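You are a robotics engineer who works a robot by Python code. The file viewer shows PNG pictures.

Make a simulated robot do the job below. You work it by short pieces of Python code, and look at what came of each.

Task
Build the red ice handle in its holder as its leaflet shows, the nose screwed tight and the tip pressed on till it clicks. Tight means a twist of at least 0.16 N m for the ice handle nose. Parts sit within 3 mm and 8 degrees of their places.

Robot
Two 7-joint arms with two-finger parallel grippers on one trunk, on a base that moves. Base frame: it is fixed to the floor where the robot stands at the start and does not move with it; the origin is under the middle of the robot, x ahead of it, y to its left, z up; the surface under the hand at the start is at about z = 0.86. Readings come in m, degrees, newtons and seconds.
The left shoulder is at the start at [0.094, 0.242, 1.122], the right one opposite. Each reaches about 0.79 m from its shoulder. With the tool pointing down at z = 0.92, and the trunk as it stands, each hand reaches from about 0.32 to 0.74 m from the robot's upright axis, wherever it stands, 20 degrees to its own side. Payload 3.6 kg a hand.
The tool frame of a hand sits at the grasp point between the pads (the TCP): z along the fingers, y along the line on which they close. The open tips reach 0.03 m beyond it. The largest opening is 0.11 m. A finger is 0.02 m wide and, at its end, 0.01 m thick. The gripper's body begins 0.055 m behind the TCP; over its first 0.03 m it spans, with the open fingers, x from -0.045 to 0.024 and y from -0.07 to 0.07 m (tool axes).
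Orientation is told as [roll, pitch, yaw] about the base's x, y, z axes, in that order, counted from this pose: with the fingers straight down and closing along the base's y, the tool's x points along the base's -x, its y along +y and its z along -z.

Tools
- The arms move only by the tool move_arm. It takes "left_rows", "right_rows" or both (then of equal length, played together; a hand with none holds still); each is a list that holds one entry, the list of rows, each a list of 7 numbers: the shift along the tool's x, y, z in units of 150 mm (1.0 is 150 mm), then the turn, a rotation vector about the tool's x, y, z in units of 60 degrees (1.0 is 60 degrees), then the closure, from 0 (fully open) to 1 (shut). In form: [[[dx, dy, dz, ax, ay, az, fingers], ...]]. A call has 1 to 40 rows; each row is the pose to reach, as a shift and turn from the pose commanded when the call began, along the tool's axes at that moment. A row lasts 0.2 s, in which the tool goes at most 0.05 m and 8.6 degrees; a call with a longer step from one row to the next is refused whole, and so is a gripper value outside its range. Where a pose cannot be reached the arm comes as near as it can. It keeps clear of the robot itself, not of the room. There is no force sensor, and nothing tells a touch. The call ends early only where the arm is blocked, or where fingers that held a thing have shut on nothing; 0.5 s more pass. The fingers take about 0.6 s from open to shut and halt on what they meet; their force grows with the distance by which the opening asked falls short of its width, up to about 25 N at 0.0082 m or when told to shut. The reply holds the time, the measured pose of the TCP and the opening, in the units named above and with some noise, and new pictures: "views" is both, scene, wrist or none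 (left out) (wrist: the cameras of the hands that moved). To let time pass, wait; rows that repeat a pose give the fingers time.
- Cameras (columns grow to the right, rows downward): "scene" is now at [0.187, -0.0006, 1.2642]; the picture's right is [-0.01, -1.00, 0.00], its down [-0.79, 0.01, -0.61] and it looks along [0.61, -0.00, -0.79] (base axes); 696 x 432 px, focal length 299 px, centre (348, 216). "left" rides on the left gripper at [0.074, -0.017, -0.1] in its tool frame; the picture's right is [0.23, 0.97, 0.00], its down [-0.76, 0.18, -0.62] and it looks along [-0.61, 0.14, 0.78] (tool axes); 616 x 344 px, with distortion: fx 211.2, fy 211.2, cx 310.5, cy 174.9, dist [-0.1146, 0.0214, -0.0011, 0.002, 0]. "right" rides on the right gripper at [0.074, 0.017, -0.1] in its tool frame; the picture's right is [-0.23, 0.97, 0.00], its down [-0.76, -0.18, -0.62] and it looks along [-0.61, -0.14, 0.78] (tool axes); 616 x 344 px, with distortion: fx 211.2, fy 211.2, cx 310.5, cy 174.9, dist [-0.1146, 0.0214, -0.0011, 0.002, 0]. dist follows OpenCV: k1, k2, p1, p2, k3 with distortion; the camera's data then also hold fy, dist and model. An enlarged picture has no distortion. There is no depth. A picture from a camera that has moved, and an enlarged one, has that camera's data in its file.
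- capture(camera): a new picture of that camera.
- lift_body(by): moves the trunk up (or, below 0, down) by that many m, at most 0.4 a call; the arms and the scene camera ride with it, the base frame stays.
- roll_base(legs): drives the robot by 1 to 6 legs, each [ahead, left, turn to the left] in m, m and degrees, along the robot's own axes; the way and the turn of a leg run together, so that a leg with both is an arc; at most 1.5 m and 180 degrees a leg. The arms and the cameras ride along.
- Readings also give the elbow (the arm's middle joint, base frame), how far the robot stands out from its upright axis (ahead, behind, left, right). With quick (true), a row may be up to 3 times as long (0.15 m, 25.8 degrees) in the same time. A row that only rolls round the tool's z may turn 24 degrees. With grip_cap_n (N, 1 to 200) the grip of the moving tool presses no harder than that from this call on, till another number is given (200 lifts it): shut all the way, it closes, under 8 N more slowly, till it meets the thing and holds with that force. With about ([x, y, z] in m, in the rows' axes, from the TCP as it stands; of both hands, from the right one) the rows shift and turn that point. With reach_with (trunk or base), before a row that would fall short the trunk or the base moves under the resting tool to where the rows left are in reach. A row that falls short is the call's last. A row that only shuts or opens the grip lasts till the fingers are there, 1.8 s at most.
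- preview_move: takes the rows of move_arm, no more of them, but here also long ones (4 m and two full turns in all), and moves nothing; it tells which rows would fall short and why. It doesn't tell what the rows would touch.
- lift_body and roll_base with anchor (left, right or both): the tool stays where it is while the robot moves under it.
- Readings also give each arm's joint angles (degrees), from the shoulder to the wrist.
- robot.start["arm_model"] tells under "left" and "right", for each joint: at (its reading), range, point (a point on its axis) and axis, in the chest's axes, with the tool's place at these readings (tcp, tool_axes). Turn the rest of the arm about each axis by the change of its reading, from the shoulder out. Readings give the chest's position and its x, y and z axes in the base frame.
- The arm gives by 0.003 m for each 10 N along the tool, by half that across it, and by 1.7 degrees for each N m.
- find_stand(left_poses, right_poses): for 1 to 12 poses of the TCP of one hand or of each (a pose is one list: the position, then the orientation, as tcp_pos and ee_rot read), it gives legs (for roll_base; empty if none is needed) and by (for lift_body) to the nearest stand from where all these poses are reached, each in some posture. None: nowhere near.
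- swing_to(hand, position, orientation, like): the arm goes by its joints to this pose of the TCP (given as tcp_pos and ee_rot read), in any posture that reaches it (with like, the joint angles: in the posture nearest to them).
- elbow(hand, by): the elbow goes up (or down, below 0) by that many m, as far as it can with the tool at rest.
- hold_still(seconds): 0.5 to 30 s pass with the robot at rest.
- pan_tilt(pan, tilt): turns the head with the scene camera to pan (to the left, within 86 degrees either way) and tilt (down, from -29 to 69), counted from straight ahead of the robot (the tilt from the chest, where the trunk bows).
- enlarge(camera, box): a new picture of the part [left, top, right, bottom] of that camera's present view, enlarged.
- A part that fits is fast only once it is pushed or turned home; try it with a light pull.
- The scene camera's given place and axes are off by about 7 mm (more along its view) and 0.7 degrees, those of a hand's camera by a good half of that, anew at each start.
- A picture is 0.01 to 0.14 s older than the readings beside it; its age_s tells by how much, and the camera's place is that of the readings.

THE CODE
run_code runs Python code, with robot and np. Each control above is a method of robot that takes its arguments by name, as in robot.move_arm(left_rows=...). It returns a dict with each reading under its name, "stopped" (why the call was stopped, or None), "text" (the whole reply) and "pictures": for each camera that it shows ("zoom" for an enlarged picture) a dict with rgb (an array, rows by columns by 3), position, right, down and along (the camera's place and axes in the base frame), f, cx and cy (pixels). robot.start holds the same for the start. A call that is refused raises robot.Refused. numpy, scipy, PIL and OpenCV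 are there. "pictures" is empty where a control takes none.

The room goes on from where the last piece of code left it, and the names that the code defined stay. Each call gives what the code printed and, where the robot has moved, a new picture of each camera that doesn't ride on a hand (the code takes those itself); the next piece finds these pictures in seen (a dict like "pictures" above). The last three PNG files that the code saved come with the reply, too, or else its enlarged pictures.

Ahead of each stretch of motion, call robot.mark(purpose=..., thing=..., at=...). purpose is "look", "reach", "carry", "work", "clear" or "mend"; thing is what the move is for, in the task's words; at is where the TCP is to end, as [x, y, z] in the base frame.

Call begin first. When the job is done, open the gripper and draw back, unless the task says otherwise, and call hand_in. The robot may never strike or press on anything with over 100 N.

Request:
begin()

```text
The code runs in /workdir/runs/start0.
time_s: 0.0
left_tcp_pos: [0.4604, 0.1321, 1.1462]
left_ee_rot: [0.0, 0.0, -0.1]
left_gripper_width: 0.1099
left_joint angles: [139.3, 31.8, -99.4, 97.9, 163.0, -119.0, 105.7]
left_elbow: [0.3185, 0.382, 1.2883]
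right_tcp_pos: [0.3464, -0.2208, 1.1667]
right_ee_rot: [0.0, 0.0, 0.0]
right_gripper_width: 0.1101
right_joint angles: [135.5, 53.0, -78.8, 121.2, -106.2, 141.6, -157.9]
right_elbow: [0.2668, -0.4748, 1.2462]
trunk travel left (down, up): [-0.239, 0.524]
robot x, y, heading: [-0.002, -0.0002, 0.0]
stands out: [0.517, 0.273, 0.449, 0.54]
chest position: [0.075, 0.0002, 1.1265]
chest axes: [[0.9781, 0.0, -0.2081], [0.0, 1.0, 0.0001], [0.2081, -0.0001, 0.9781]]
head pan, tilt: [-0.4, 52.1]
at 0 s; pictures: scene
```

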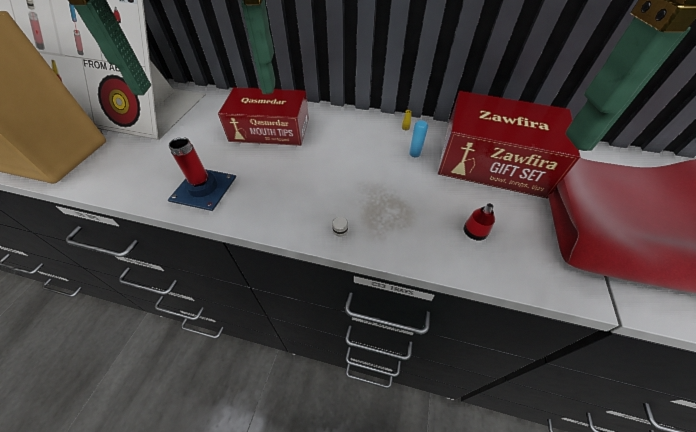

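```python
from PIL import Image
print(robot.start.keys())
print(robot.start['text'])
def save(p,name):
    Image.fromarray(p['rgb']).save(name)
r=robot.capture(camera='left'); print(r['text']); save(r['pictures']['left'],'l.png')
r=robot.capture(camera='right'); save(r['pictures']['right'],'r.png')
r=robot.enlarge(camera='scene',box=[0,0,232,144]); save(r['pictures']['zoom'],'z.png')
print({k:v for k,v in r['pictures']['zoom'].items() if k!='rgb'})
print(robot.start['arm_model'])
```

```text
dict_keys(['stopped', 'text', 'time_s', 'left_tcp_pos', 'left_ee_rot', 'left_gripper_width', 'left_joint angles', 'left_elbow', 'right_tcp_pos', 'right_ee_rot', 'right_gripper_width', 'right_joint angles', 'right_elbow', 'trunk travel left (down, up)', 'robot x, y, heading', 'stands out', 'chest position', 'chest axes', 'head pan, tilt', 'pictures', 'arm_model'])
time_s: 0.0
left_tcp_pos: [0.4604, 0.1321, 1.1462]
left_ee_rot: [0.0, 0.0, -0.1]
left_gripper_width: 0.1099
left_joint angles: [139.3, 31.8, -99.4, 97.9, 163.0, -119.0, 105.7]
left_elbow: [0.3185, 0.382, 1.2883]
right_tcp_pos: [0.3464, -0.2208, 1.1667]
right_ee_rot: [0.0, 0.0, 0.0]
right_gripper_width: 0.1101
right_joint angles: [135.5, 53.0, -78.8, 121.2, -106.2, 141.6, -157.9]
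right_elbow: [0.2668, -0.4748, 1.2462]
trunk travel left (down, up): [-0.239, 0.524]
robot x, y, heading: [-0.002, -0.0002, 0.0]
stands out: [0.517, 0.273, 0.449, 0.54]
chest position: [0.075, 0.0002, 1.1265]
chest axes: [[0.9781, 0.0, -0.2081], [0.0, 1.0, 0.0001], [0.2081, -0.0001, 0.9781]]
head pan, tilt: [-0.4, 52.1]
taken
{'position': array([ 1.8700e-01, -6.0000e-04,  1.2642e+00]), 'right': array([-0.0071, -1.    ,  0.    ]), 'down': array([-0.7899,  0.0057, -0.6132]), 'along': array([ 0.6131, -0.0043, -0.79  ]), 'f': 897.8, 'cx': 1044.0, 'cy': 648.0, 'age_s': 0.112}
{'left': {'at': [139.32, 31.82, -99.4, 97.95, 162.97, -118.95, 105.7], 'range': [[-66.0, 170.0], [-23.0, 147.0], [-147.0, 147.0], [2.0, 144.0], [-164.0, 164.0], [-164.0, 164.0], [-172.0, 172.0]], 'point': [[0.0193, 0.1737, 0.0002], [0.0193, 0.2418, 0.0002], [0.0711, 0.2911, 0.0605], [0.2055, 0.3818, 0.2097], [0.2585, 0.3105, 0.2476], [0.3333, 0.1336, 0.2861], [0.3447, 0.1336, 0.2323]], 'axis': [[0.0, -1.0, 0.0001], [-0.7588, 0.0, 0.6513], [-0.5535, -0.5273, -0.6447], [0.6925, 0.1387, -0.7079], [-0.3817, 0.9031, -0.1965], [-0.9196, 0.2338, 0.3158], [-0.2081, -0.0001, 0.9781]], 'slides': [False, False, False, False, False, False, False], 'tcp': [0.3728, 0.1336, 0.1002], 'tool_axes': [[-0.9781, -0.0006, -0.2081], [-0.0006, 1.0, -0.0001], [0.2081, 0.0001, -0.9781]]}, 'right': {'at': [135.48, 53.04, -78.76, 121.16, -106.21, 141.61, -157.92], 'range': [[-66.0, 170.0], [-23.0, 147.0], [-147.0, 147.0], [2.0, 144.0], [-164.0, 164.0], [-164.0, 164.0], [-172.0, 172.0]], 'point': [[0.0193, -0.1736, 0.0002], [0.0193, -0.2417, 0.0002], [0.0588, -0.3164, 0.0403], [0.1627, -0.4738, 0.1543], [0.1917, -0.4002, 0.2099], [0.2177, -0.2204, 0.283], [0.2292, -0.2204, 0.2292]], 'axis': [[0.0, -1.0, 0.0001], [0.7134, 0.0, -0.7008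], [0.4214, -0.799, 0.429], [-0.8088, -0.1172, 0.5762], [0.133, 0.9181, 0.3733], [-0.2143, 0.8023, -0.5571], [0.2082, -0.0001, -0.9781]], 'slides': [False, False, False, False, False, False, False], 'tcp': [0.2573, -0.2204, 0.0972], 'tool_axes': [[-0.9781, 0.0, -0.2082], [0.0, 1.0, -0.0001], [0.2082, -0.0001, -0.9781]]}}
at 0 s; pictures: l.png, r.png, z.png
```

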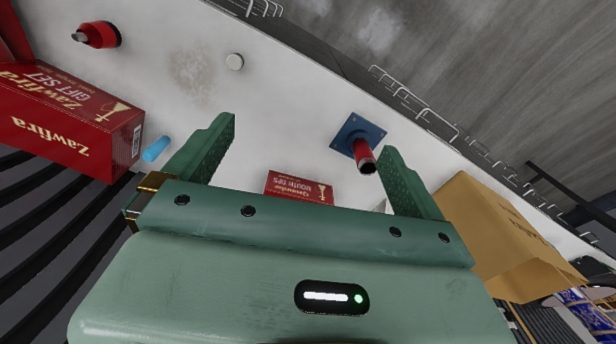

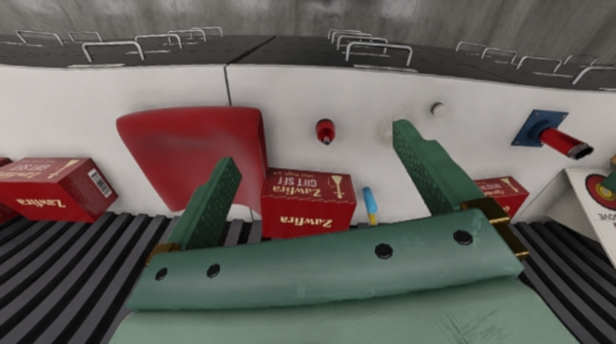

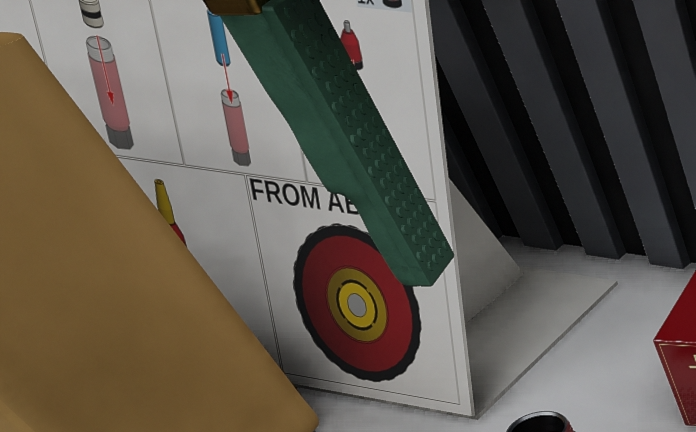

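```python
robot.mark(purpose='look',thing='leaflet',at=[0.4604,0.1321,1.1462])
r=robot.pan_tilt(pan=35,tilt=28); print(r['text']); save(r['pictures']['scene'],'s.png')
```

```text
time_s: 1.4
left_tcp_pos: [0.4606, 0.1318, 1.1463]
left_ee_rot: [0.0, 0.1, -0.1]
left_gripper_width: 0.1099
left_joint angles: [139.3, 31.7, -99.4, 97.8, 163.0, -119.0, 105.7]
left_elbow: [0.3202, 0.3816, 1.2879]
right_tcp_pos: [0.3462, -0.2209, 1.1663]
right_ee_rot: [0.0, 0.1, 0.0]
right_gripper_width: 0.1101
right_joint angles: [135.4, 53.1, -78.7, 121.3, -106.2, 141.6, -157.8]
right_elbow: [0.2684, -0.4733, 1.2415]
trunk travel left (down, up): [-0.239, 0.524]
robot x, y, heading: [-0.002, -0.0002, 0.0]
stands out: [0.517, 0.273, 0.449, 0.541]
chest position: [0.075, 0.0003, 1.1265]
chest axes: [[0.9781, 0.0, -0.2081], [0.0, 1.0, 0.0], [0.2081, 0.0, 0.9781]]
head pan, tilt: [35.0, 27.9]
at 1 s; pictures: scene, s.png
```

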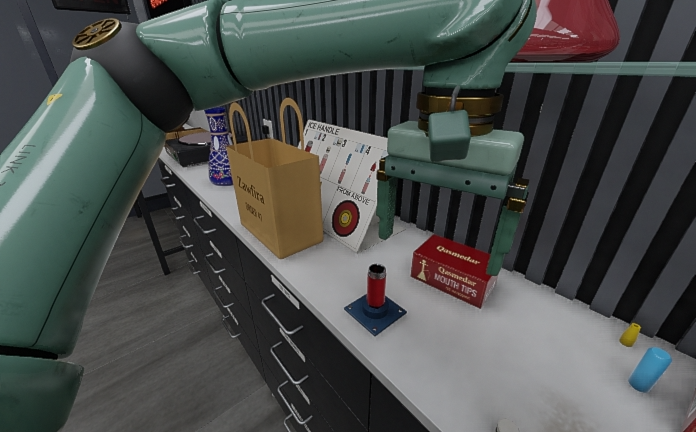

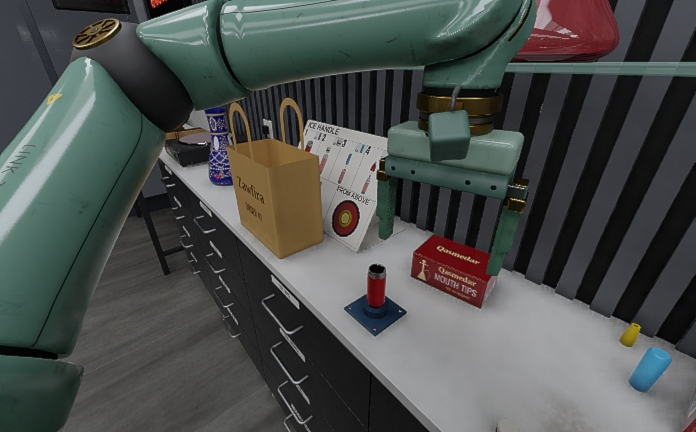

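```python
S1=seen['scene']
def zoom(cam,box,name=None):
    r=robot.enlarge(camera=cam,box=[float(b) for b in box]); p=r['pictures']['zoom']
    if name: save(p,name)
    return p
a=zoom('scene',[285,112,401,184],'z1.png')
b=zoom('scene',[285,150,401,222],'z2.png')
Zh1=zoom('scene',[318,260,434,336],'z3.png')
for p in (S1,Zh1): print({k:v for k,v in p.items() if k!='rgb'}, p['rgb'].shape)
```

```text
{'position': array([0.1876, 0.0565, 1.3024]), 'right': array([ 5.741e-01, -8.188e-01, -4.000e-04]), 'down': array([-0.3842, -0.269 , -0.8832]), 'along': array([ 0.7231,  0.5072, -0.469 ]), 'f': 299.3, 'cx': 348.0, 'cy': 216.0, 'age_s': 0.095} (432, 696, 3)
{'position': array([0.1876, 0.0565, 1.3024]), 'right': array([ 5.741e-01, -8.188e-01, -4.000e-04]), 'down': array([-0.3842, -0.269 , -0.8832]), 'along': array([ 0.7231,  0.5072, -0.469 ]), 'f': 1701.0, 'cx': 188.8, 'cy': -250.1, 'age_s': 0.095} (432, 696, 3)
at 1 s; pictures: z1.png, z2.png, z3.png
```

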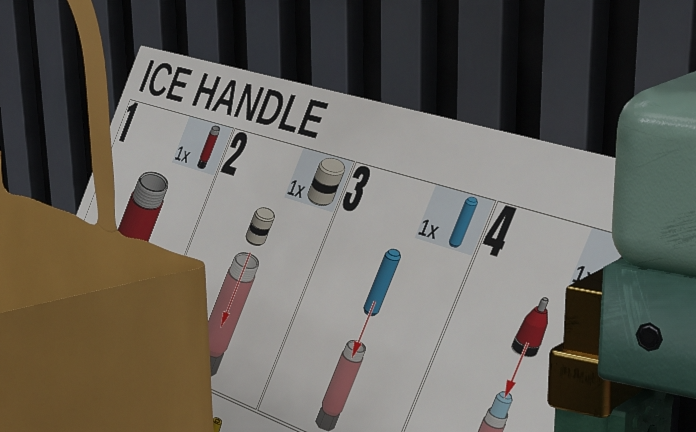

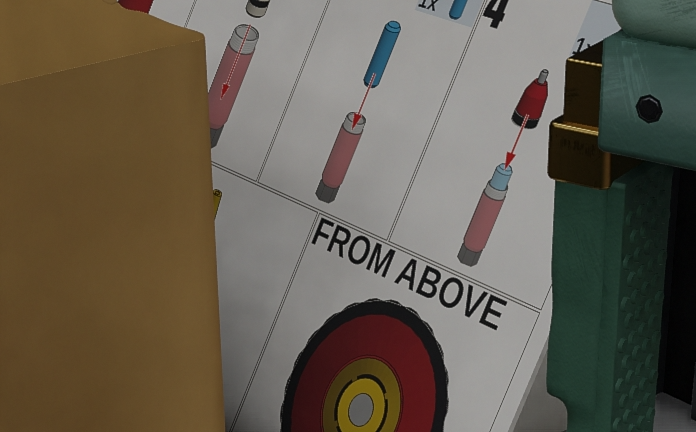

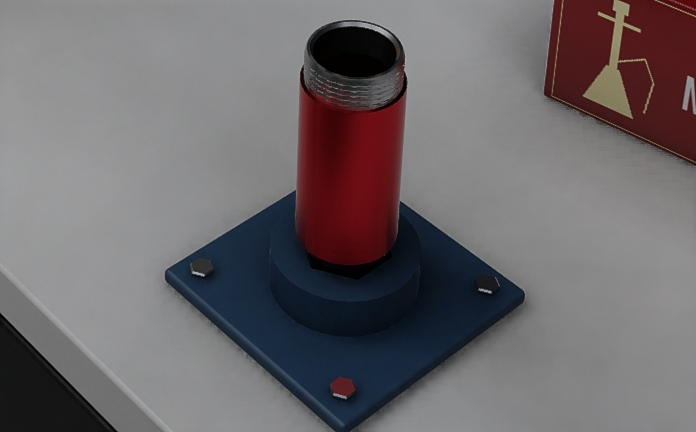

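```python
Zb1=zoom('scene',[590,318,696,398],'z1.png')
Zr_nose=zoom('right',[285,107,365,157],'z2.png')
Zr_fil=zoom('right',[398,85,478,135],'z3.png')
for p in (Zb1,Zr_nose,Zr_fil): print({k:v for k,v in p.items() if k!='rgb'}, p['rgb'].shape)
```

```text
{'position': array([0.1876, 0.0565, 1.3024]), 'right': array([ 5.741e-01, -8.188e-01, -4.000e-04]), 'down': array([-0.3842, -0.269 , -0.8832]), 'along': array([ 0.7231,  0.5072, -0.469 ]), 'f': 1616.0, 'cx': -1183.2, 'cy': -550.8, 'age_s': 0.095} (432, 696, 3)
{'position': array([ 0.2742, -0.2018,  1.2664]), 'right': array([0.2274, 0.9738, 0.    ]), 'down': array([ 0.7631, -0.1782,  0.6212]), 'along': array([ 0.6049, -0.1412, -0.7837]), 'f': 1430.8, 'cx': 208.0, 'cy': 468.1, 'age_s': 0.109} (346, 616, 3)
{'position': array([ 0.2742, -0.2018,  1.2664]), 'right': array([0.2274, 0.9738, 0.    ]), 'down': array([ 0.7631, -0.1782,  0.6212]), 'along': array([ 0.6049, -0.1412, -0.7837]), 'f': 1275.9, 'cx': -514.4, 'cy': 592.6, 'age_s': 0.109} (346, 616, 3)
at 1 s; pictures: z1.png, z2.png, z3.png
```

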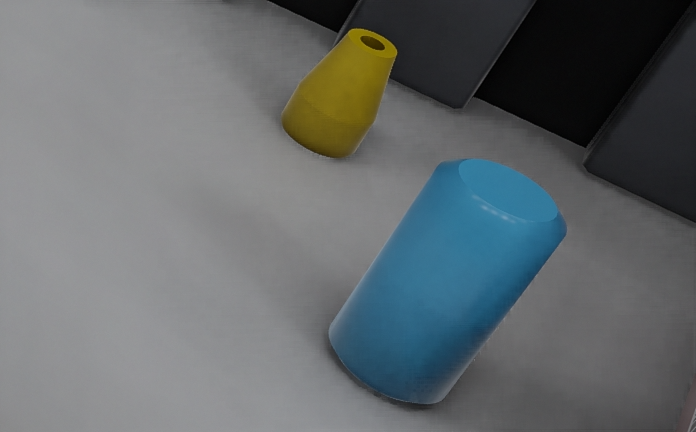

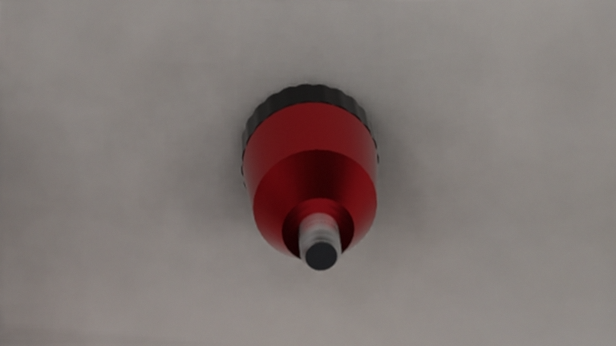

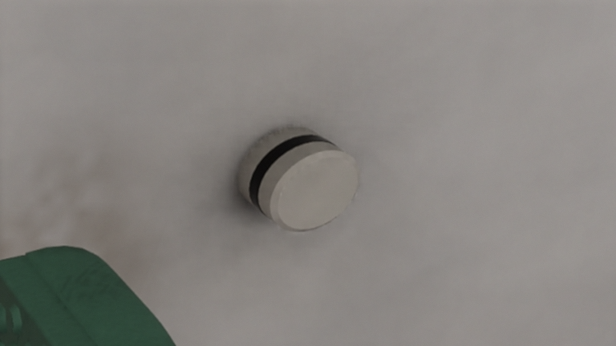

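```python
Zl_nose=zoom('left',[55,10,135,60],'z1.png')
Zl_fil=zoom('left',[195,37,275,87],'z2.png')
Zl_h=zoom('left',[310,105,420,180],'z3.png')
for p in (Zl_nose,Zl_fil,Zl_h): print({k:v for k,v in p.items() if k!='rgb'}, p['rgb'].shape)
```

```text
{'position': array([0.387 , 0.1147, 1.2458]), 'right': array([-0.2269,  0.9739,  0.0013]), 'down': array([0.763 , 0.1769, 0.6217]), 'along': array([ 0.6053,  0.142 , -0.7832]), 'f': 1120.4, 'cx': 1641.9, 'cy': 1031.7, 'age_s': 0.105} (346, 616, 3)
{'position': array([0.387 , 0.1147, 1.2458]), 'right': array([-0.2269,  0.9739,  0.0013]), 'down': array([0.763 , 0.1769, 0.6217]), 'along': array([ 0.6053,  0.142 , -0.7832]), 'f': 1210.3, 'cx': 774.6, 'cy': 861.4, 'age_s': 0.105} (346, 616, 3)
{'position': array([0.387 , 0.1147, 1.2458]), 'right': array([-0.2269,  0.9739,  0.0013]), 'down': array([0.763 , 0.1769, 0.6217]), 'along': array([ 0.6053,  0.142 , -0.7832]), 'f': 936.8, 'cx': 56.5, 'cy': 322.7, 'age_s': 0.105} (346, 616, 3)
at 1 s; pictures: z1.png, z2.png, z3.png
```

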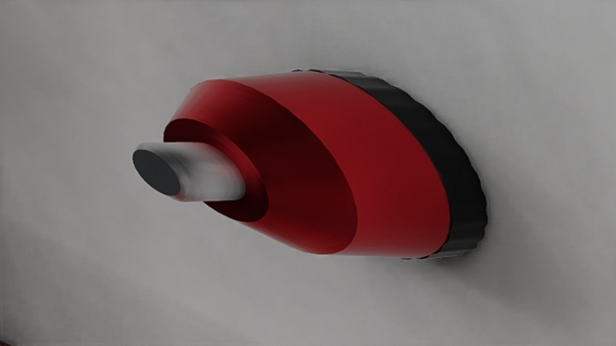

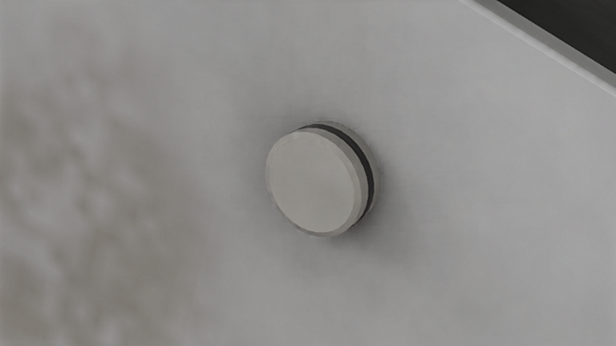

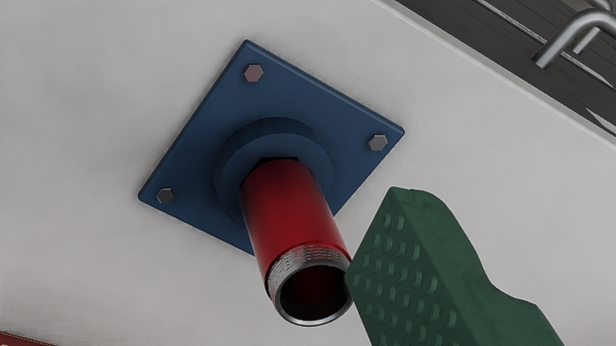

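```python
import cv2
np.set_printoptions(precision=4,suppress=True)
def ray(p,u,v):
    if 'dist' in p and p.get('dist') is not None:
        K=np.array([[p['f'],0,p['cx']],[0,p.get('fy',p['f']),p['cy']],[0,0,1.]])
        x,y=cv2.undistortPoints(np.array([[[u,v]]],float),K,np.array(p['dist'],float))[0,0]
    else:
        x=(u-p['cx'])/p['f']; y=(v-p['cy'])/p['f']
    d=p['along']+x*p['right']+y*p['down']
    return np.array(p['position']),d/np.linalg.norm(d)
def onz(p,u,v,z):
    o,d=ray(p,u,v); return o+d*(z-o[2])/d[2]
def tri(obs):
    A=np.zeros((3,3));b=np.zeros(3)
    rs=[ray(*o) for o in obs]
    for o,d in rs:
        M=np.eye(3)-np.outer(d,d);A+=M;b+=M@o
    x=np.linalg.solve(A,b)
    return x,[round(float(np.linalg.norm((np.eye(3)-np.outer(d,d))@(x-o))),4) for o,d in rs]
def proj(p,X):
    d=np.atleast_2d(X)-p['position']
    z=d@p['along']; x=d@p['right']/z; y=d@p['down']/z
    if p.get('dist') is not None:
        k1,k2,p1,p2,k3=p['dist']; r2=x*x+y*y; s=1+k1*r2+k2*r2*r2+k3*r2**3
        x,y=x*s+2*p1*x*y+p2*(r2+2*x*x), y*s+p1*(r2+2*y*y)+2*p2*x*y
    return np.stack([p['cx']+p['f']*x,p['cy']+p.get('fy',p['f'])*y],1)
S0=robot.start['pictures']['scene']
print('nose top',tri([(Zr_nose,321,255),(Zl_nose,156,172),(S0,490,206)]))
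print('filter top',tri([(Zr_fil,316,190),(Zl_fil,311,184),(S0,339.5,223)]))
print('body top',tri([(Zh1,356,49),(Zl_h,314,293),(S0,180.5,145)]))
print('bolt',tri([(Zh1,343,386),(Zl_h,253,73)]))
print('bolt2',tri([(Zh1,201,266),(Zl_h,378,143)]))
print('bolt3',tri([(Zh1,488,284),(Zl_h,166,196)]))
Zr_h=zoom('right',[505,100,605,165],'z1.png')
Zr_b=zoom('right',[330,180,410,230],'z2.png')
Zl_b=zoom('left',[115,125,195,175],'z3.png')
```

```text
nose top (array([ 0.4714, -0.2156,  0.9217]), [0.0029, 0.002, 0.0016])
filter top (array([0.471 , 0.0105, 0.885 ]), [0.0024, 0.0011, 0.0029])
body top (array([0.5712, 0.2609, 0.9609]), [0.0041, 0.0025, 0.0038])
bolt (array([0.5253, 0.2329, 0.875 ]), [0.0013, 0.0013])
bolt2 (array([0.5458, 0.3009, 0.8698]), [0.0017, 0.0017])
bolt3 (array([0.5896, 0.2146, 0.876 ]), [0.0011, 0.0011])
at 1 s; pictures: z1.png, z2.png, z3.png
```

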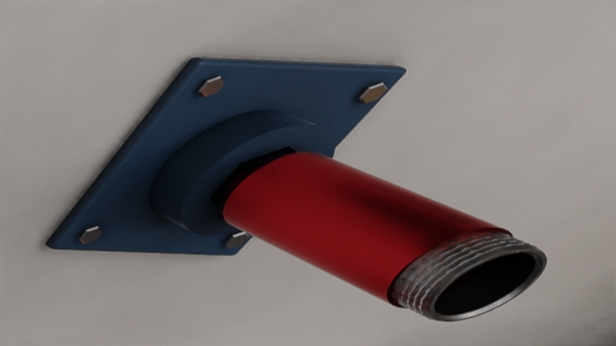

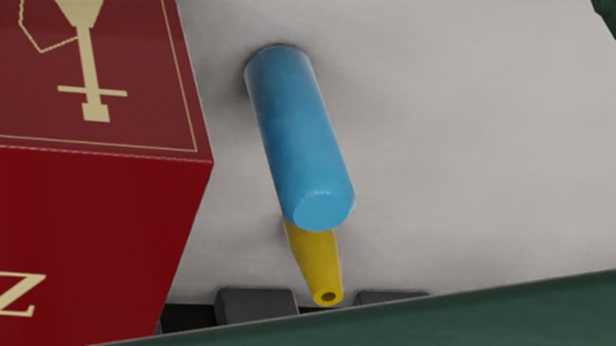

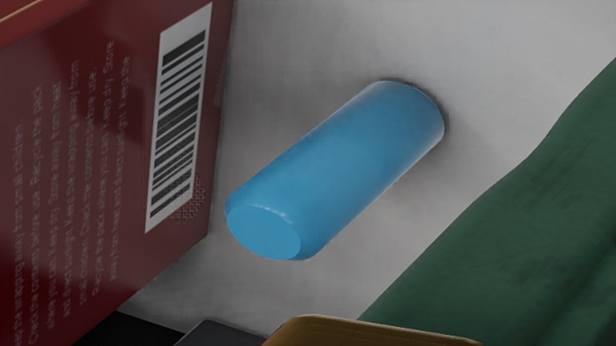

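```python
print('body top',tri([(Zh1,356,49),(Zl_h,314,293),(S0,180.5,145),(Zr_h,487,285)]))
print('blue top',tri([(Zb1,508,191),(Zr_b,321,212),(Zl_b,263,232)]))
print('yellow top',tri([(Zb1,372,43),(Zr_b,328,296),(S0,408,111)]))
print('bolt',tri([(Zh1,343,386),(Zl_h,253,73),(Zr_h,211,87)]))
print('bolt2',tri([(Zh1,201,266),(Zl_h,378,143),(Zr_h,373,94)]))
print('bolt3',tri([(Zh1,488,284),(Zl_h,166,196),(Zr_h,90,236)]))
for n,uv in dict(gift_fl=(439,175),gift_fr=(550,197),mt_fl=(227,142),mt_fr=(302,146),edge1=(0,180),edge2=(226,240),edge3=(617,320),wall1=(330,103),wall2=(440,122),bag=(104,145),bag2=(54,182),leaf=(158,138),leaf2=(205,94)).items():
    print(n,onz(S0,*uv,0.862))
print('gift top fl',tri([(S0,451,133),(Zr_b,213,162)]))
for z in (0.94,0.95,0.96): print(z,onz(S0,459,91,z),onz(S0,571,108,z))
```

```text
body top (array([0.5648, 0.2564, 0.9701]), [0.0018, 0.0028, 0.0067, 0.0057])
blue top (array([ 0.663 , -0.1423,  0.937 ]), [0.0031, 0.0035, 0.0052])
yellow top (array([ 0.7687, -0.1366,  0.8932]), [0.0026, 0.0024, 0.0046])
bolt (array([0.524 , 0.2318, 0.8788]), [0.0018, 0.0013, 0.0014])
bolt2 (array([0.5415, 0.2968, 0.879 ]), [0.0028, 0.0021, 0.0022])
bolt3 (array([0.59  , 0.2143, 0.8777]), [0.0019, 0.0013, 0.0025])
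gift_fl [ 0.5967 -0.1767  0.862 ]
gift_fr [ 0.5396 -0.3645  0.862 ]
mt_fl [0.6981 0.2505 0.862 ]
mt_fr [0.684  0.0915 0.862 ]
edge1 [0.5893 0.6495 0.862 ]
edge2 [0.4519 0.1929 0.862 ]
edge3 [ 0.3202 -0.3619  0.862 ]
wall1 [0.8436 0.0381 0.862 ]
wall2 [ 0.7653 -0.2116  0.862 ]
bag [0.6901 0.5046 0.862 ]
bag2 [0.5833 0.5451 0.862 ]
leaf [0.7125 0.4009 0.862 ]
leaf2 [0.8859 0.3503 0.862 ]
gift top fl (array([ 0.6169, -0.18  ,  0.9476]), [0.0038, 0.0038])
0.94 [ 0.758  -0.2299  0.94  ] [ 0.696  -0.4289  0.94  ]
0.95 [ 0.7404 -0.2228  0.95  ] [ 0.6803 -0.4157  0.95  ]
0.96 [ 0.7228 -0.2157  0.96  ] [ 0.6646 -0.4025  0.96  ]
at 1 s; pictures: none, as the robot has not moved
```

```python
Zs1=zoom('scene',[476,0,696,136],'z1.png')
Zs2=zoom('scene',[150,30,450,216],'z2.png')
P=[[0.471,0.0105,0.905,0,0,-15],[0.663,-0.142,0.95,0,0,-15],[0.471,-0.216,0.90,0,0,20],[0.76,-0.135,0.895,0,-30,-15],[0.567,0.258,1.0,0,0,-15],[0.567,0.258,1.09,0,0,-15],[0.567,0.258,1.05,0,-30,-15]]
r=robot.find_stand(left_poses=P); print(r)
r=robot.find_stand(right_poses=P); print(r)
```

```text
{'stopped': None, 'text': 'legs: [[0.075, 0.0, 0.0], [0.0, 0.0, -30.0]]\nby: 0.0', 'legs': [[0.075, 0.0, 0.0], [0.0, 0.0, -30.0]], 'by': 0.0, 'pictures': {}}
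{'stopped': None, 'text': 'legs: [[0.075, 0.15, 0.0], [0.0, 0.0, 15.0]]\nby: 0.0', 'legs': [[0.075, 0.15, 0.0], [0.0, 0.0, 15.0]], 'by': 0.0, 'pictures': {}}
at 1 s; pictures: scene, z1.png, z2.png
```

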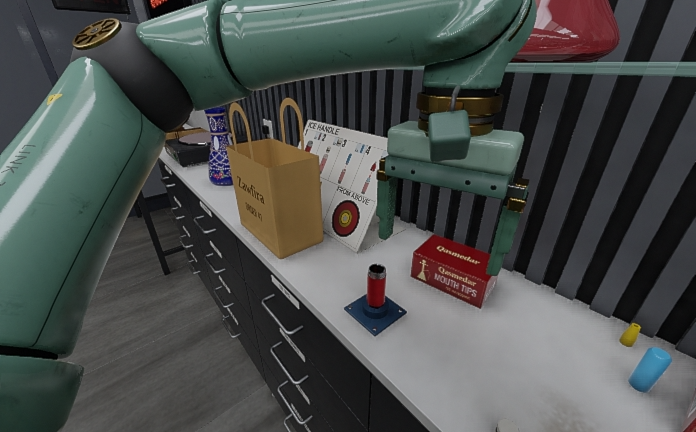

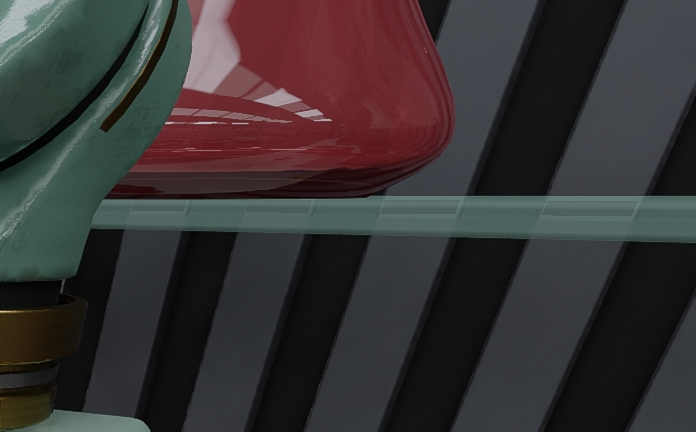

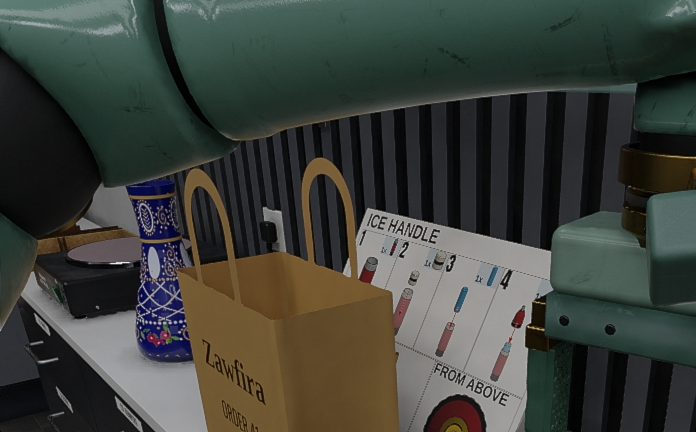

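```python
from scipy.spatial.transform import Rotation as Rot
R0=np.diag([-1.,1,-1])
def rpy2R(rpy): return Rot.from_euler('xyz',rpy,degrees=True).as_matrix()@R0
def R2rpy(R): return Rot.from_matrix(R@R0.T).as_euler('xyz',degrees=True)
U=np.array([0.966,-0.257,0]);W=np.array([0.257,0.966,0])
for v in (195,222,243):
    o,d=ray(Zs1,690,v); 
    print(v,[ (u,round((o+d*(u-o@U)/(d@U))[2],4)) for u in (0.55,0.6,0.65,0.7,0.8)])
Zf1=zoom('left',[170,100,270,190],'z1.png')
Zf2=zoom('left',[360,135,460,225],'z2.png')
tcp=np.array([0.4606,0.1318,1.1463]);R=rpy2R([0,0.05,-0.1])
for p,s in ((Zf1,-1),(Zf2,1)):
    print(proj(p,np.array([tcp+R@[x,s*0.055,0.03] for x in(0.01,-0.01)])))
print(R.T@(Zf1['position']-tcp), R.T@Zf1['right'],R.T@Zf1['down'],R.T@Zf1['along'])
r=robot.capture(camera='left'); print({k:v for k,v in r.items() if k!='pictures'},{k:v for k,v in r['pictures']['left'].items() if k!='rgb'})
L0=r['pictures']['left']
```

```text
195 [(0.55, np.float64(1.2991)), (0.6, np.float64(1.2987)), (0.65, np.float64(1.2982)), (0.7, np.float64(1.2978)), (0.8, np.float64(1.2969))]
222 [(0.55, np.float64(1.293)), (0.6, np.float64(1.2918)), (0.65, np.float64(1.2906)), (0.7, np.float64(1.2894)), (0.8, np.float64(1.2869))]
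243 [(0.55, np.float64(1.2883)), (0.6, np.float64(1.2864)), (0.65, np.float64(1.2846)), (0.7, np.float64(1.2828)), (0.8, np.float64(1.2791))]
[[362.0714  69.2219]
 [362.408  166.3826]]
[[213.3192  55.1042]
 [170.6823 134.1293]]
[ 0.0737 -0.0172 -0.0994] [ 0.2286  0.9735 -0.0011] [-0.7621  0.1782 -0.6224] [-0.6057  0.1431  0.7827]
{'stopped': None, 'text': 'taken', 'taken': ''} {'position': array([0.387 , 0.1147, 1.2458]), 'right': array([-0.2269,  0.9739,  0.0013]), 'down': array([0.763 , 0.1769, 0.6217]), 'along': array([ 0.6053,  0.142 , -0.7832]), 'f': 211.2, 'cx': 310.5, 'cy': 174.9, 'fy': 211.2, 'dist': array([-0.1146,  0.0214, -0.0011,  0.002 ,  0.    ]), 'model': 'radial', 'age_s': 0.105}
at 1 s; pictures: z1.png, z2.png
```

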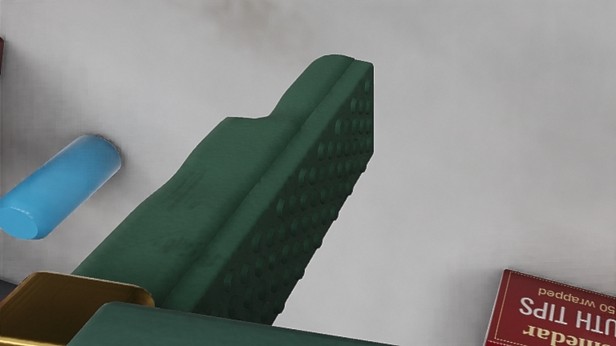

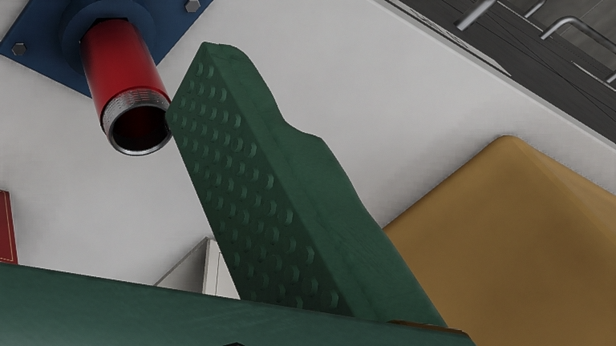

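```python
Zs3=zoom('scene',[580,32,696,104])
im=Zs3['rgb'][150:280].astype(float); im=np.clip((im-30)*2.8,0,255).astype(np.uint8)
Image.fromarray(im).resize((1392,520),Image.BICUBIC).save('z1.png')
for x in (300,450,560,660):
    print(x,Zs3['rgb'][170:270:2,x-4:x+4,1].mean(1).round().astype(int))
```

```text
300 [ 16  17  17  17  20  98  96  98 102 106 106 112 112 111 107 104 100  94
  93  93  93  93  92  95  97  98  98  96  96  96  95  96  96  97  97  96
  97  97  95  89  82  77  72  67  84  16  17  18  18  18]
450 [ 61  62  61  61  60 120 117 119 119 120 106 110 112 111 109 106 101  97
  93  92  92  92  91  92 109 108 108 108 106 101 101 101 101 102 102 102
 102 102 102 102  98  91  86  82  78  75  83  60  60  60]
560 [ 62  62  62  61  60 122 118 119 120 121 107 109 113 113 110 107 103  98
  94  93  93  93  93  93 111 109 109 107 108 101 101 101 102 101 102 102
 102 102 102 103 102  98  92  86  82  78  73  82  36  33]
660 [ 18  18  19  19  17 100  96  97 101 105 107 107 112 113 111 108 105 101
  97  93  93  93  93  93  93  95  97  99  99  98  96  96  97  96  97  97
  97  96  96  96  98  97  93  87  81  76  72  68  66  26]
at 1 s; pictures: z1.png
```

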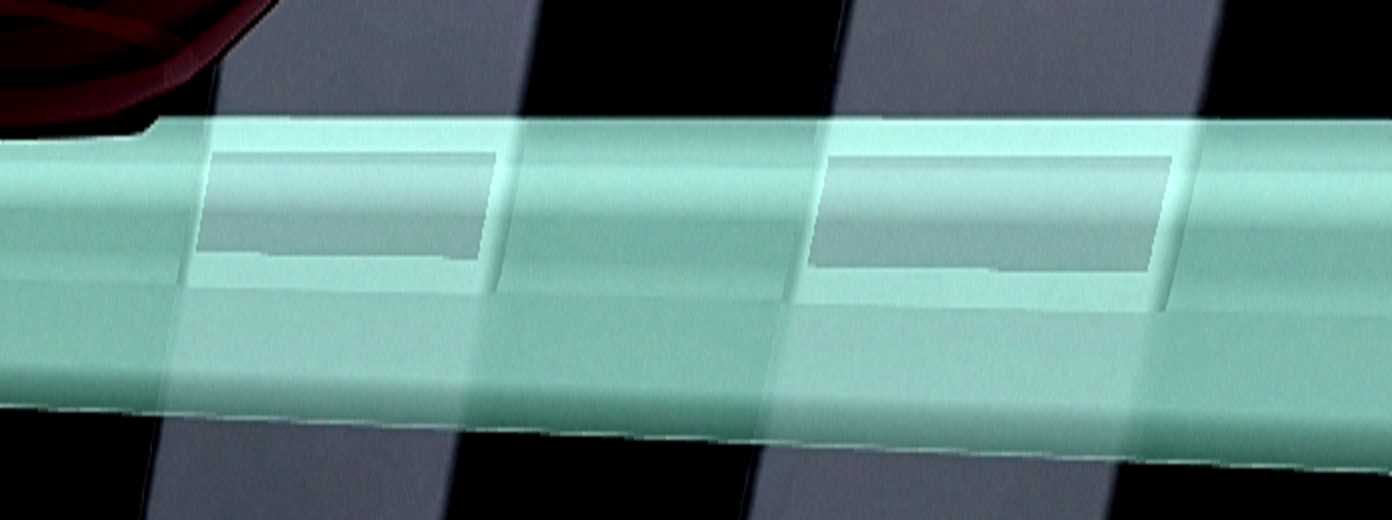

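```python
from scipy.interpolate import PchipInterpolator, CubicSpline
from scipy.spatial.transform import Slerp
CMD={'p':np.array([0.4605,0.132,1.1462]),'R':rpy2R([0,0,-0.05]),'c':0.0}
LAST={}
def clos(w): return float(np.clip(1-w/0.11,0,1))
def mkrows(poses):
    rows=[]
    for p,R,c in poses:
        d=CMD['R'].T@(p-CMD['p'])/0.15
        a=Rot.from_matrix(CMD['R'].T@R).as_rotvec(degrees=True)/60
        rows.append([float(v) for v in (*d,*a,c)])
    return rows
def plan(wps,v=0.035,w=6.5,nmin=2):
    # wps: list of (pos, rpy or None, closure or None); smooth path through them
    P=[CMD['p']];E=[R2rpy(CMD['R'])];C=[CMD['c']]
    for p,e,c in wps:
        P.append(np.array(p,float));E.append(E[-1] if e is None else np.array(e,float));C.append(C[-1] if c is None else c)
    P=np.array(P);E=np.array(E);C=np.array(C)
    seg=np.maximum(np.maximum(np.linalg.norm(np.diff(P,axis=0),axis=1)/v,np.linalg.norm(np.diff(E,axis=0),axis=1)/w),0.3)
    s=np.r_[0,np.cumsum(seg)]
    f=PchipInterpolator(s,np.c_[P,E,C])
    n=max(nmin,int(np.ceil(s[-1]*1.25))+1)
    t=np.linspace(0,1,2001); vel=np.clip(np.minimum(t,1-t)/0.22,0,1); vel=0.5-0.5*np.cos(np.pi*vel); cum=np.cumsum(vel);cum/=cum[-1]
    q=f(np.interp(np.arange(1,n+1)/n,t,cum)*s[-1])
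    return [(x[:3],rpy2R(x[3:6]),float(np.clip(x[6],0,1))) for x in q]
def run(poses,quiet=False,**kw):
    r=robot.move_arm(left_rows=[mkrows(poses)],**kw)
    CMD['p'],CMD['R'],CMD['c']=poses[-1][0].copy(),poses[-1][1].copy(),poses[-1][2]
    LAST.update(r)
    if r['stopped']: print('STOPPED',r['text'])
    elif not quiet: print('n',len(poses),'t',r['time_s'],'cmd',CMD['p'],R2rpy(CMD['R']).round(2),'| meas',r['left_tcp_pos'],r['left_ee_rot'],'w',r['left_gripper_width'],'j',r['left_joint angles'],'elbow',r['left_elbow'],'chest',r['chest position'])
    return r
def prev(poses):
    r=robot.preview_move(left_rows=[mkrows(poses)]); print(r['text']); return r
def zat(cam,X,half,name=None,base=None):
    if base is None: base=robot.capture(camera=cam)['pictures'][cam]
    H,Wd=base['rgb'].shape[:2]
    u,v=proj(base,np.array(X))[0]; hh=half*H/Wd
    u=np.clip(u,half,Wd-half); v=np.clip(v,hh,H-hh)
    p=zoom(cam,[u-half,v-hh,u+half,v+hh],name); p['cam']=cam
    return p
FIL=np.array([0.471,0.0105,0.887])
robot.mark(purpose='reach',thing='filter plug',at=[0.471,0.0105,0.905])
ps=plan([([0.471,0.0105,0.96],[0,0,-30],clos(0.06))])
prev(ps)
r=run(ps,views='wrist'); print(r['text']); L1=r['pictures']['left']; save(L1,'l.png')
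Zl1_fil=zat('left',FIL,55,'z1.png')
```

```text
every row is in reach
n 9 t 4.4 cmd [0.471  0.0105 0.96  ] [  0.   0. -30.] | meas [0.47, 0.01, 0.9631] [0.3, 0.2, -29.7] w 0.0586 j [110.4, 14.3, -94.4, 96.8, 130.9, -105.4, 85.5] elbow [0.4011, 0.2952, 1.1676] chest [0.0749, 0.0002, 1.1268]
time_s: 4.4
left_tcp_pos: [0.47, 0.01, 0.9631]
left_ee_rot: [0.3, 0.2, -29.7]
left_gripper_width: 0.0586
left_joint angles: [110.4, 14.3, -94.4, 96.8, 130.9, -105.4, 85.5]
left_elbow: [0.4011, 0.2952, 1.1676]
right_tcp_pos: [0.3467, -0.2209, 1.1669]
right_ee_rot: [0.0, 0.1, 0.0]
right_gripper_width: 0.1101
right_joint angles: [135.4, 53.0, -78.8, 121.1, -106.2, 141.6, -158.0]
right_elbow: [0.2687, -0.4759, 1.2416]
left joints allow a turn about the tool's z of: [290.0, -130.0]
trunk travel left (down, up): [-0.239, 0.524]
robot x, y, heading: [-0.002, -0.0002, 0.0]
stands out: [0.527, 0.273, 0.346, 0.54]
chest position: [0.0749, 0.0002, 1.1268]
chest axes: [[0.9782, 0.0, -0.2077], [0.0, 1.0, 0.0001], [0.2077, -0.0001, 0.9782]]
head pan, tilt: [35.0, 27.9]
at 4 s; pictures: scene, l.png, z1.png
```

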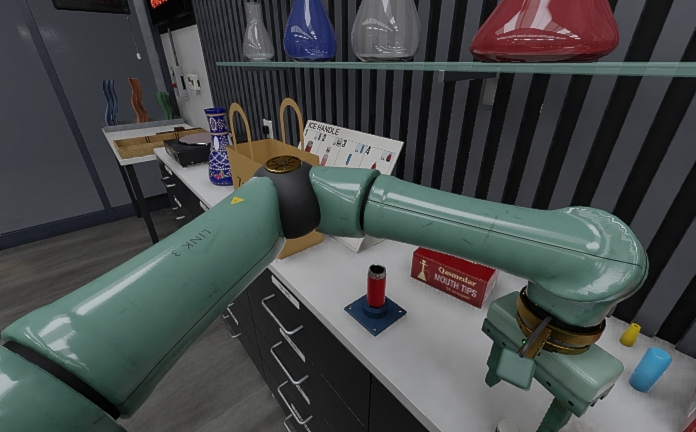

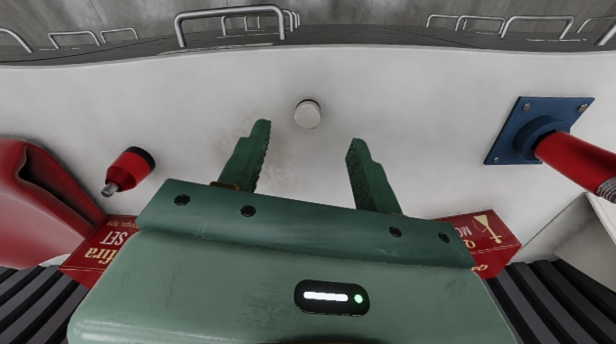

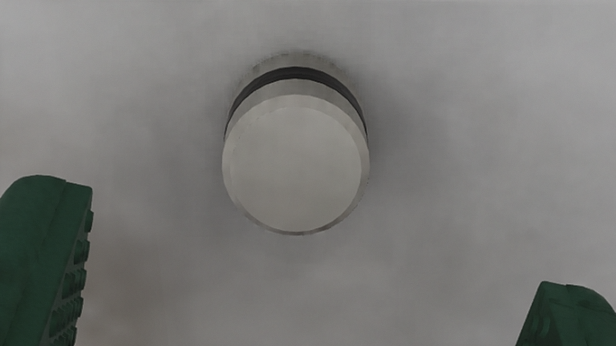

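```python
# nominal camera mount in the tool frame
Rc_nom=np.array([[0.2274,0.9738,0],[-0.7631,0.1782,-0.6212],[-0.6049,0.1412,0.7837]]).T
tc_nom=np.array([0.074,-0.0172,-0.0996])
def camR(p): 
    M=np.c_[p['right'],p['down'],p['along']]; u,s,vt=np.linalg.svd(M); return u@vt
def tcp_of(p):
    R=camR(p)@Rc_nom.T; return p['position']-R@tc_nom,R
for i in range(3):
    q=robot.capture(camera='left')['pictures']['left']; t,R=tcp_of(q); print(q['position'],t,R2rpy(R))
print(L1['position'],tcp_of(L1)[0],R2rpy(tcp_of(L1)[1]),Zl1_fil['position'])
Zl1_fil=zat('left',FIL,55)
Zl1_h=zoom('left',[476,88,606,172],'z1.png')
Zl1_nose=zoom('left',[85,140,175,200],'z2.png')
zoom('scene',[310,125,426,197],'z3.png');
```

```text
[0.3967 0.0317 1.0636] [0.47   0.0102 0.9643] [  0.3232  -0.1422 -29.7898]
[0.3967 0.0317 1.0636] [0.47   0.0102 0.9643] [  0.3232  -0.1422 -29.7898]
[0.3967 0.0317 1.0636] [0.47   0.0102 0.9643] [  0.3232  -0.1422 -29.7898]
[0.3967 0.0317 1.0636] [0.47   0.0102 0.9643] [  0.3232  -0.1422 -29.7898] [0.3967 0.0317 1.0636]
at 4 s; pictures: z1.png, z2.png, z3.png
```

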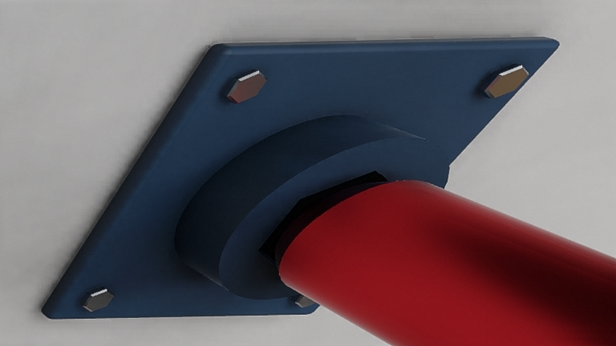

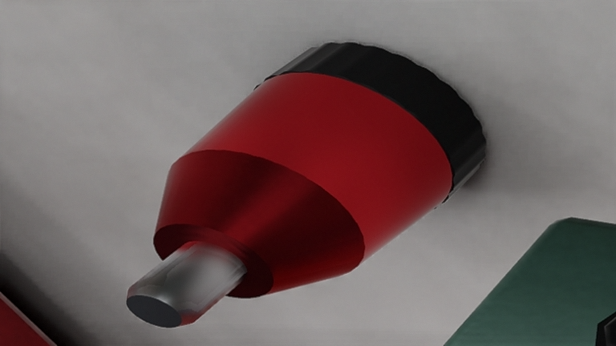

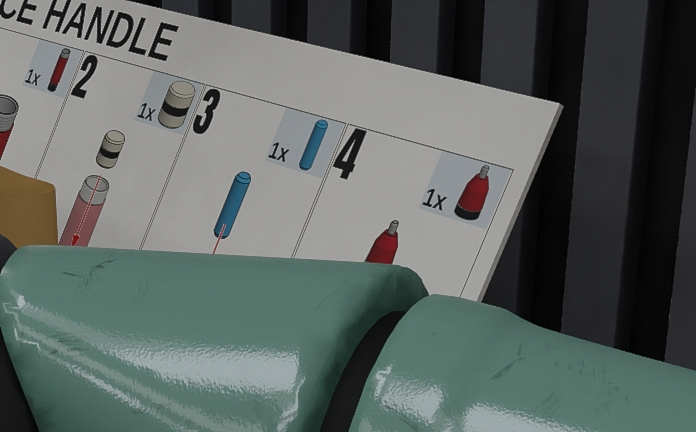

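```python
from scipy.optimize import least_squares
OBS=[]  # (name, cam, pic, u, v, sigma_px)
def ob(n,cam,p,u,v,s=1.5): OBS.append((n,cam,p,u,v,s))
ob('nose','right',Zr_nose,321,255);ob('nose','left',Zl_nose,156,172);ob('nose','scene',S0,490,206,0.8);ob('nose','left',Zl1_nose,153.5,311.5)
ob('fil','right',Zr_fil,316,190);ob('fil','left',Zl_fil,311,184);ob('fil','scene',S0,339.5,223,0.8);ob('fil','left',Zl1_fil,296,169)
ob('body','scene',Zh1,356,49);ob('body','left',Zl_h,314,294);ob('body','scene',S0,180.5,145,0.8);ob('body','right',Zr_h,487,285,2)
ob('b1','scene',Zh1,343,386);ob('b1','left',Zl_h,253,73.5);ob('b1','right',Zr_h,211,87);ob('b1','left',Zl1_h,249,88)
ob('b2','scene',Zh1,201,266);ob('b2','left',Zl_h,378,143.5);ob('b2','right',Zr_h,374,94);ob('b2','left',Zl1_h,509,83)
ob('b3','scene',Zh1,488,284);ob('b3','left',Zl_h,166,196);ob('b3','right',Zr_h,91,236);ob('b3','left',Zl1_h,99,302)
ob('blue','scene',Zb1,508,191);ob('blue','right',Zr_b,321,212);ob('blue','left',Zl_b,263,232)
ob('yel','scene',Zb1,372,43);ob('yel','right',Zr_b,328,296);ob('yel','scene',S0,408,111,0.8)
FOBS=[(Zf1,0.1099,1,-1,373,64),(Zf1,0.1099,-1,-1,373,155),(Zf2,0.1099,1,1,203,42),(Zf2,0.1099,-1,1,166,113),(Zl1_fil,0.0586,1,-1,92,187),(Zl1_fil,0.0586,1,1,541,282)]
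CAL={c:np.zeros(6) for c in('left','right','scene')}
def fix(p,cam,x=None):
    x=CAL[cam] if x is None else x
    R=camR(p); R2=R@Rot.from_rotvec(x[3:]).as_matrix()
    q=dict(p); q['position']=p['position']+R@x[:3]; q['right'],q['down'],q['along']=R2.T
    return q
def toolcam(p):
    q=dict(p);q['position']=tc_nom;q['right'],q['down'],q['along']=Rc_nom.T;return q
PT={}
def bundle(verbose=True):
    names=sorted({o[0] for o in OBS})
    x0=np.r_[CAL['left'],CAL['right'],CAL['scene'],0.01,0.03,0,np.concatenate([tri([(o[2],o[3],o[4]) for o in OBS if o[0]==n])[0] for n in names])]
    def res(x,raw=False):
        c={'left':x[:6],'right':x[6:12],'scene':x[12:18]}; xh,zt,dy=x[18:21]; P=x[21:].reshape(-1,3); out=[];rr=[]
        for n,cam,p,u,v,s in OBS:
            X=P[names.index(n)]; e=proj(fix(p,cam,c[cam]),X)[0]-[u,v]; rr.append((n,cam,e.round(1)))
            out+=list(e/np.hypot(s,p['f']*0.001))
        for p,w,sx,sy,u,v in FOBS:
            e=proj(fix(toolcam(p),'left',c['left']),np.array([sx*xh,sy*(w/2+dy),zt]))[0]-[u,v]; out+=list(e/2); rr.append(('f','',e.round(1)))
        if raw: return rr
        for k,(a,b) in dict(left=(.003,.005),right=(.003,.005),scene=(.006,.009)).items(): out+=list(c[k][:3]/a)+list(c[k][3:]/b)
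        out+=[(xh-0.01)/0.001,(zt-0.03)/0.001,dy/0.001]
        return np.array(out)
    s=least_squares(res,x0,x_scale=0.001,loss='soft_l1'); x=s.x; sd=np.sqrt(np.diag(np.linalg.inv(s.jac.T@s.jac)))
    CAL['left'],CAL['right'],CAL['scene']=x[:6],x[6:12],x[12:18]
    for i,n in enumerate(names): PT[n]=x[21+3*i:24+3*i]; print(n,PT[n],sd[21+3*i:24+3*i])
    print(CAL,x[18:21],sd[:6],s.cost)
    if verbose: print([(a,b,tuple(map(float,e))) for a,b,e in res(x,True)])
bundle()
```

```text
b1 [0.5289 0.2353 0.8717] [0.0013 0.001  0.0022]
b2 [0.5482 0.3029 0.8711] [0.0015 0.0013 0.0023]
b3 [0.5957 0.2164 0.8716] [0.0016 0.001  0.0023]
blue [ 0.6606 -0.1462  0.9377] [0.0017 0.0014 0.0021]
body [0.5707 0.258  0.9693] [0.0016 0.0011 0.0021]
fil [0.4711 0.0082 0.887 ] [0.0009 0.0005 0.0022]
nose [ 0.467  -0.2165  0.9286] [0.001  0.0014 0.0017]
yel [ 0.7531 -0.1403  0.9029] [0.0033 0.0016 0.0029]
{'left': array([ 0.0003,  0.0043, -0.0072,  0.0005, -0.0012,  0.0032]), 'right': array([ 0.001 , -0.0025,  0.0027,  0.0019, -0.0044,  0.0035]), 'scene': array([ 0.0013, -0.0023, -0.0073,  0.0032,  0.0033,  0.0145])} [0.0096 0.03   0.0009] [0.0004 0.0008 0.0015 0.0019 0.0027 0.0018] 11.57582967061017
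[('nose', 'right', (-0.3, -1.1)), ('nose', 'left', (-0.5, -0.7)), ('nose', 'scene', (-0.4, -0.7)), ('nose', 'left', (0.7, 0.6)), ('fil', 'right', (0.4, 1.3)), ('fil', 'left', (1.6, 0.1)), ('fil', 'scene', (0.1, -0.2)), ('fil', 'left', (-1.2, -0.4)), ('body', 'scene', (0.1, 2.0)), ('body', 'left', (0.0, 0.2)), ('body', 'scene', (-0.4, -0.5)), ('body', 'right', (0.1, 0.4)), ('b1', 'scene', (-0.0, 0.5)), ('b1', 'left', (0.3, -0.1)), ('b1', 'right', (0.5, 0.1)), ('b1', 'left', (-0.2, 0.2)), ('b2', 'scene', (1.4, -0.5)), ('b2', 'left', (0.9, 0.1)), ('b2', 'right', (-0.7, -0.2)), ('b2', 'left', (0.2, -0.3)), ('b3', 'scene', (-0.1, -1.2)), ('b3', 'left', (-0.6, 0.0)), ('b3', 'right', (-0.2, -0.3)), ('b3', 'left', (0.0, -0.4)), ('blue', 'scene', (-0.2, 0.7)), ('blue', 'right', (0.3, -0.5)), ('blue', 'left', (-0.3, 1.1)), ('yel', 'scene', (0.0, -0.2)), ('yel', 'right', (0.1, 0.2)), ('yel', 'scene', (0.2, 0.5)), ('f', '', (-0.0, -1.4)), ('f', '', (-0.2, -2.8)), ('f', '', (-0.3, 0.6)), ('f', '', (-1.4, 3.4)), ('f', '', (0.6, 0.4)), ('f', '', (0.3, 0.2))]
at 4 s; pictures: none, as the robot has not moved
```

```python
def circ(c,r,z,n=90):
    a=np.linspace(0,2*np.pi,n,endpoint=False); return np.c_[c[0]+r*np.cos(a),c[1]+r*np.sin(a),np.full(n,z)]
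def overlay(p,cam,sets,name,sc=2,gain=1.0):
    q=fix(p,cam); im=cv2.resize(np.clip(p['rgb']*gain,0,255).astype(np.uint8),None,fx=sc,fy=sc,interpolation=cv2.INTER_CUBIC)
    cols=[(0,255,0),(255,255,0),(0,255,255),(255,0,255),(255,128,0)]
    for i,X in enumerate(sets):
        for u,v in proj(q,X): cv2.circle(im,(int(round(u*sc)),int(round(v*sc))),1,cols[i%5],-1)
    Image.fromarray(im).save(name)
def zr(p,cam,c,u,v,r):
    # height where the ray first meets a vertical cylinder of radius r about c
    o,d=ray(fix(p,cam),u,v); oo=o[:2]-c[:2]; a=d[:2]@d[:2]; b=oo@d[:2]; cc=oo@oo-r*r; D=b*b-a*cc
    t=(-b-np.sqrt(max(D,0)))/a; return round(float((o+t*d)[2]),4)
def sil(p,cam,c,u,v):
    # signed distance of the ray from the vertical axis, and height there
    o,d=ray(fix(p,cam),u,v); oo=o[:2]-c[:2]; t=-(oo@d[:2])/(d[:2]@d[:2]); X=o+t*d
    n=np.array([-d[1],d[0]])/np.linalg.norm(d[:2]); return round(float((X[:2]-c[:2])@n),5),round(float(X[2]),4)
c=PT['fil']
print('filter r',sil(Zl1_fil,'left',c,222,165),sil(Zl1_fil,'left',c,370,165))
print('filter z',[zr(Zl1_fil,'left',c,297,v,0.0123) for v in (50,67,79,95)], [zr(Zr_fil,'right',c,u,v,0.0123) for u,v in ((256,139),(277,160))])
c=PT['body']
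print('body r',[sil(Zh1,'scene',c,u,v) for u,v in ((306,48),(406,50),(312,48),(400,50),(299,130),(405,130))])
c=PT['nose']
print('nose r',[sil(Zl1_nose,'left',c,u,v) for u,v in ((225,117),(410,227),(172,165),(358,266),(155,238),(258,296),(150,272),(210,305))])
print('nose z',zr(Zl1_nose,'left',c,421,66,0.0195),zr(Zl1_nose,'left',c,387,97,0.0185),zr(Zl1_nose,'left',c,295,172,0.0185))
c=PT['blue']
print('blue',[sil(Zb1,'scene',c,u,v) for u,v in ((383,243),(505,318))],zr(Zb1,'scene',c,365,385,0.012))
c=PT['yel']
print('yel',[sil(Zb1,'scene',c,u,v) for u,v in ((290,98),(364,137),(348,35),(396,56),(301,81),(374,122))],zr(Zb1,'scene',c,309,150,0.009))
overlay(Zl1_fil,'left',[circ(PT['fil'],0.0108,0.887),circ(PT['fil'],0.0123,0.8855),circ(PT['fil'],0.0123,0.863)],'z1.png')
```

```text
filter r (-0.01221, 0.8903) (0.01264, 0.8899)
filter z [0.8641, 0.873, 0.8789, 0.8864] [0.8632, 0.8789]
body r [(0.01596, 0.9698), (-0.01572, 0.9714), (0.01404, 0.9698), (-0.01384, 0.9711), (0.01756, 0.9362), (-0.01694, 0.939)]
nose r [(-0.0186, 0.8877), (0.01895, 0.8859), (-0.01715, 0.9026), (0.01742, 0.9004), (-0.00921, 0.9165), (0.00919, 0.9164), (-0.00539, 0.9225), (0.00498, 0.9225)]
nose z 0.8631 0.8745 0.9017
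blue [(0.01321, 0.9025), (-0.01243, 0.9018)] 0.8656
yel [(0.00941, 0.8695), (-0.00947, 0.8694), (0.00543, 0.9016), (-0.00596, 0.9024), (0.00923, 0.8775), (-0.00956, 0.8764)] 0.8611
at 4 s; pictures: z1.png
```

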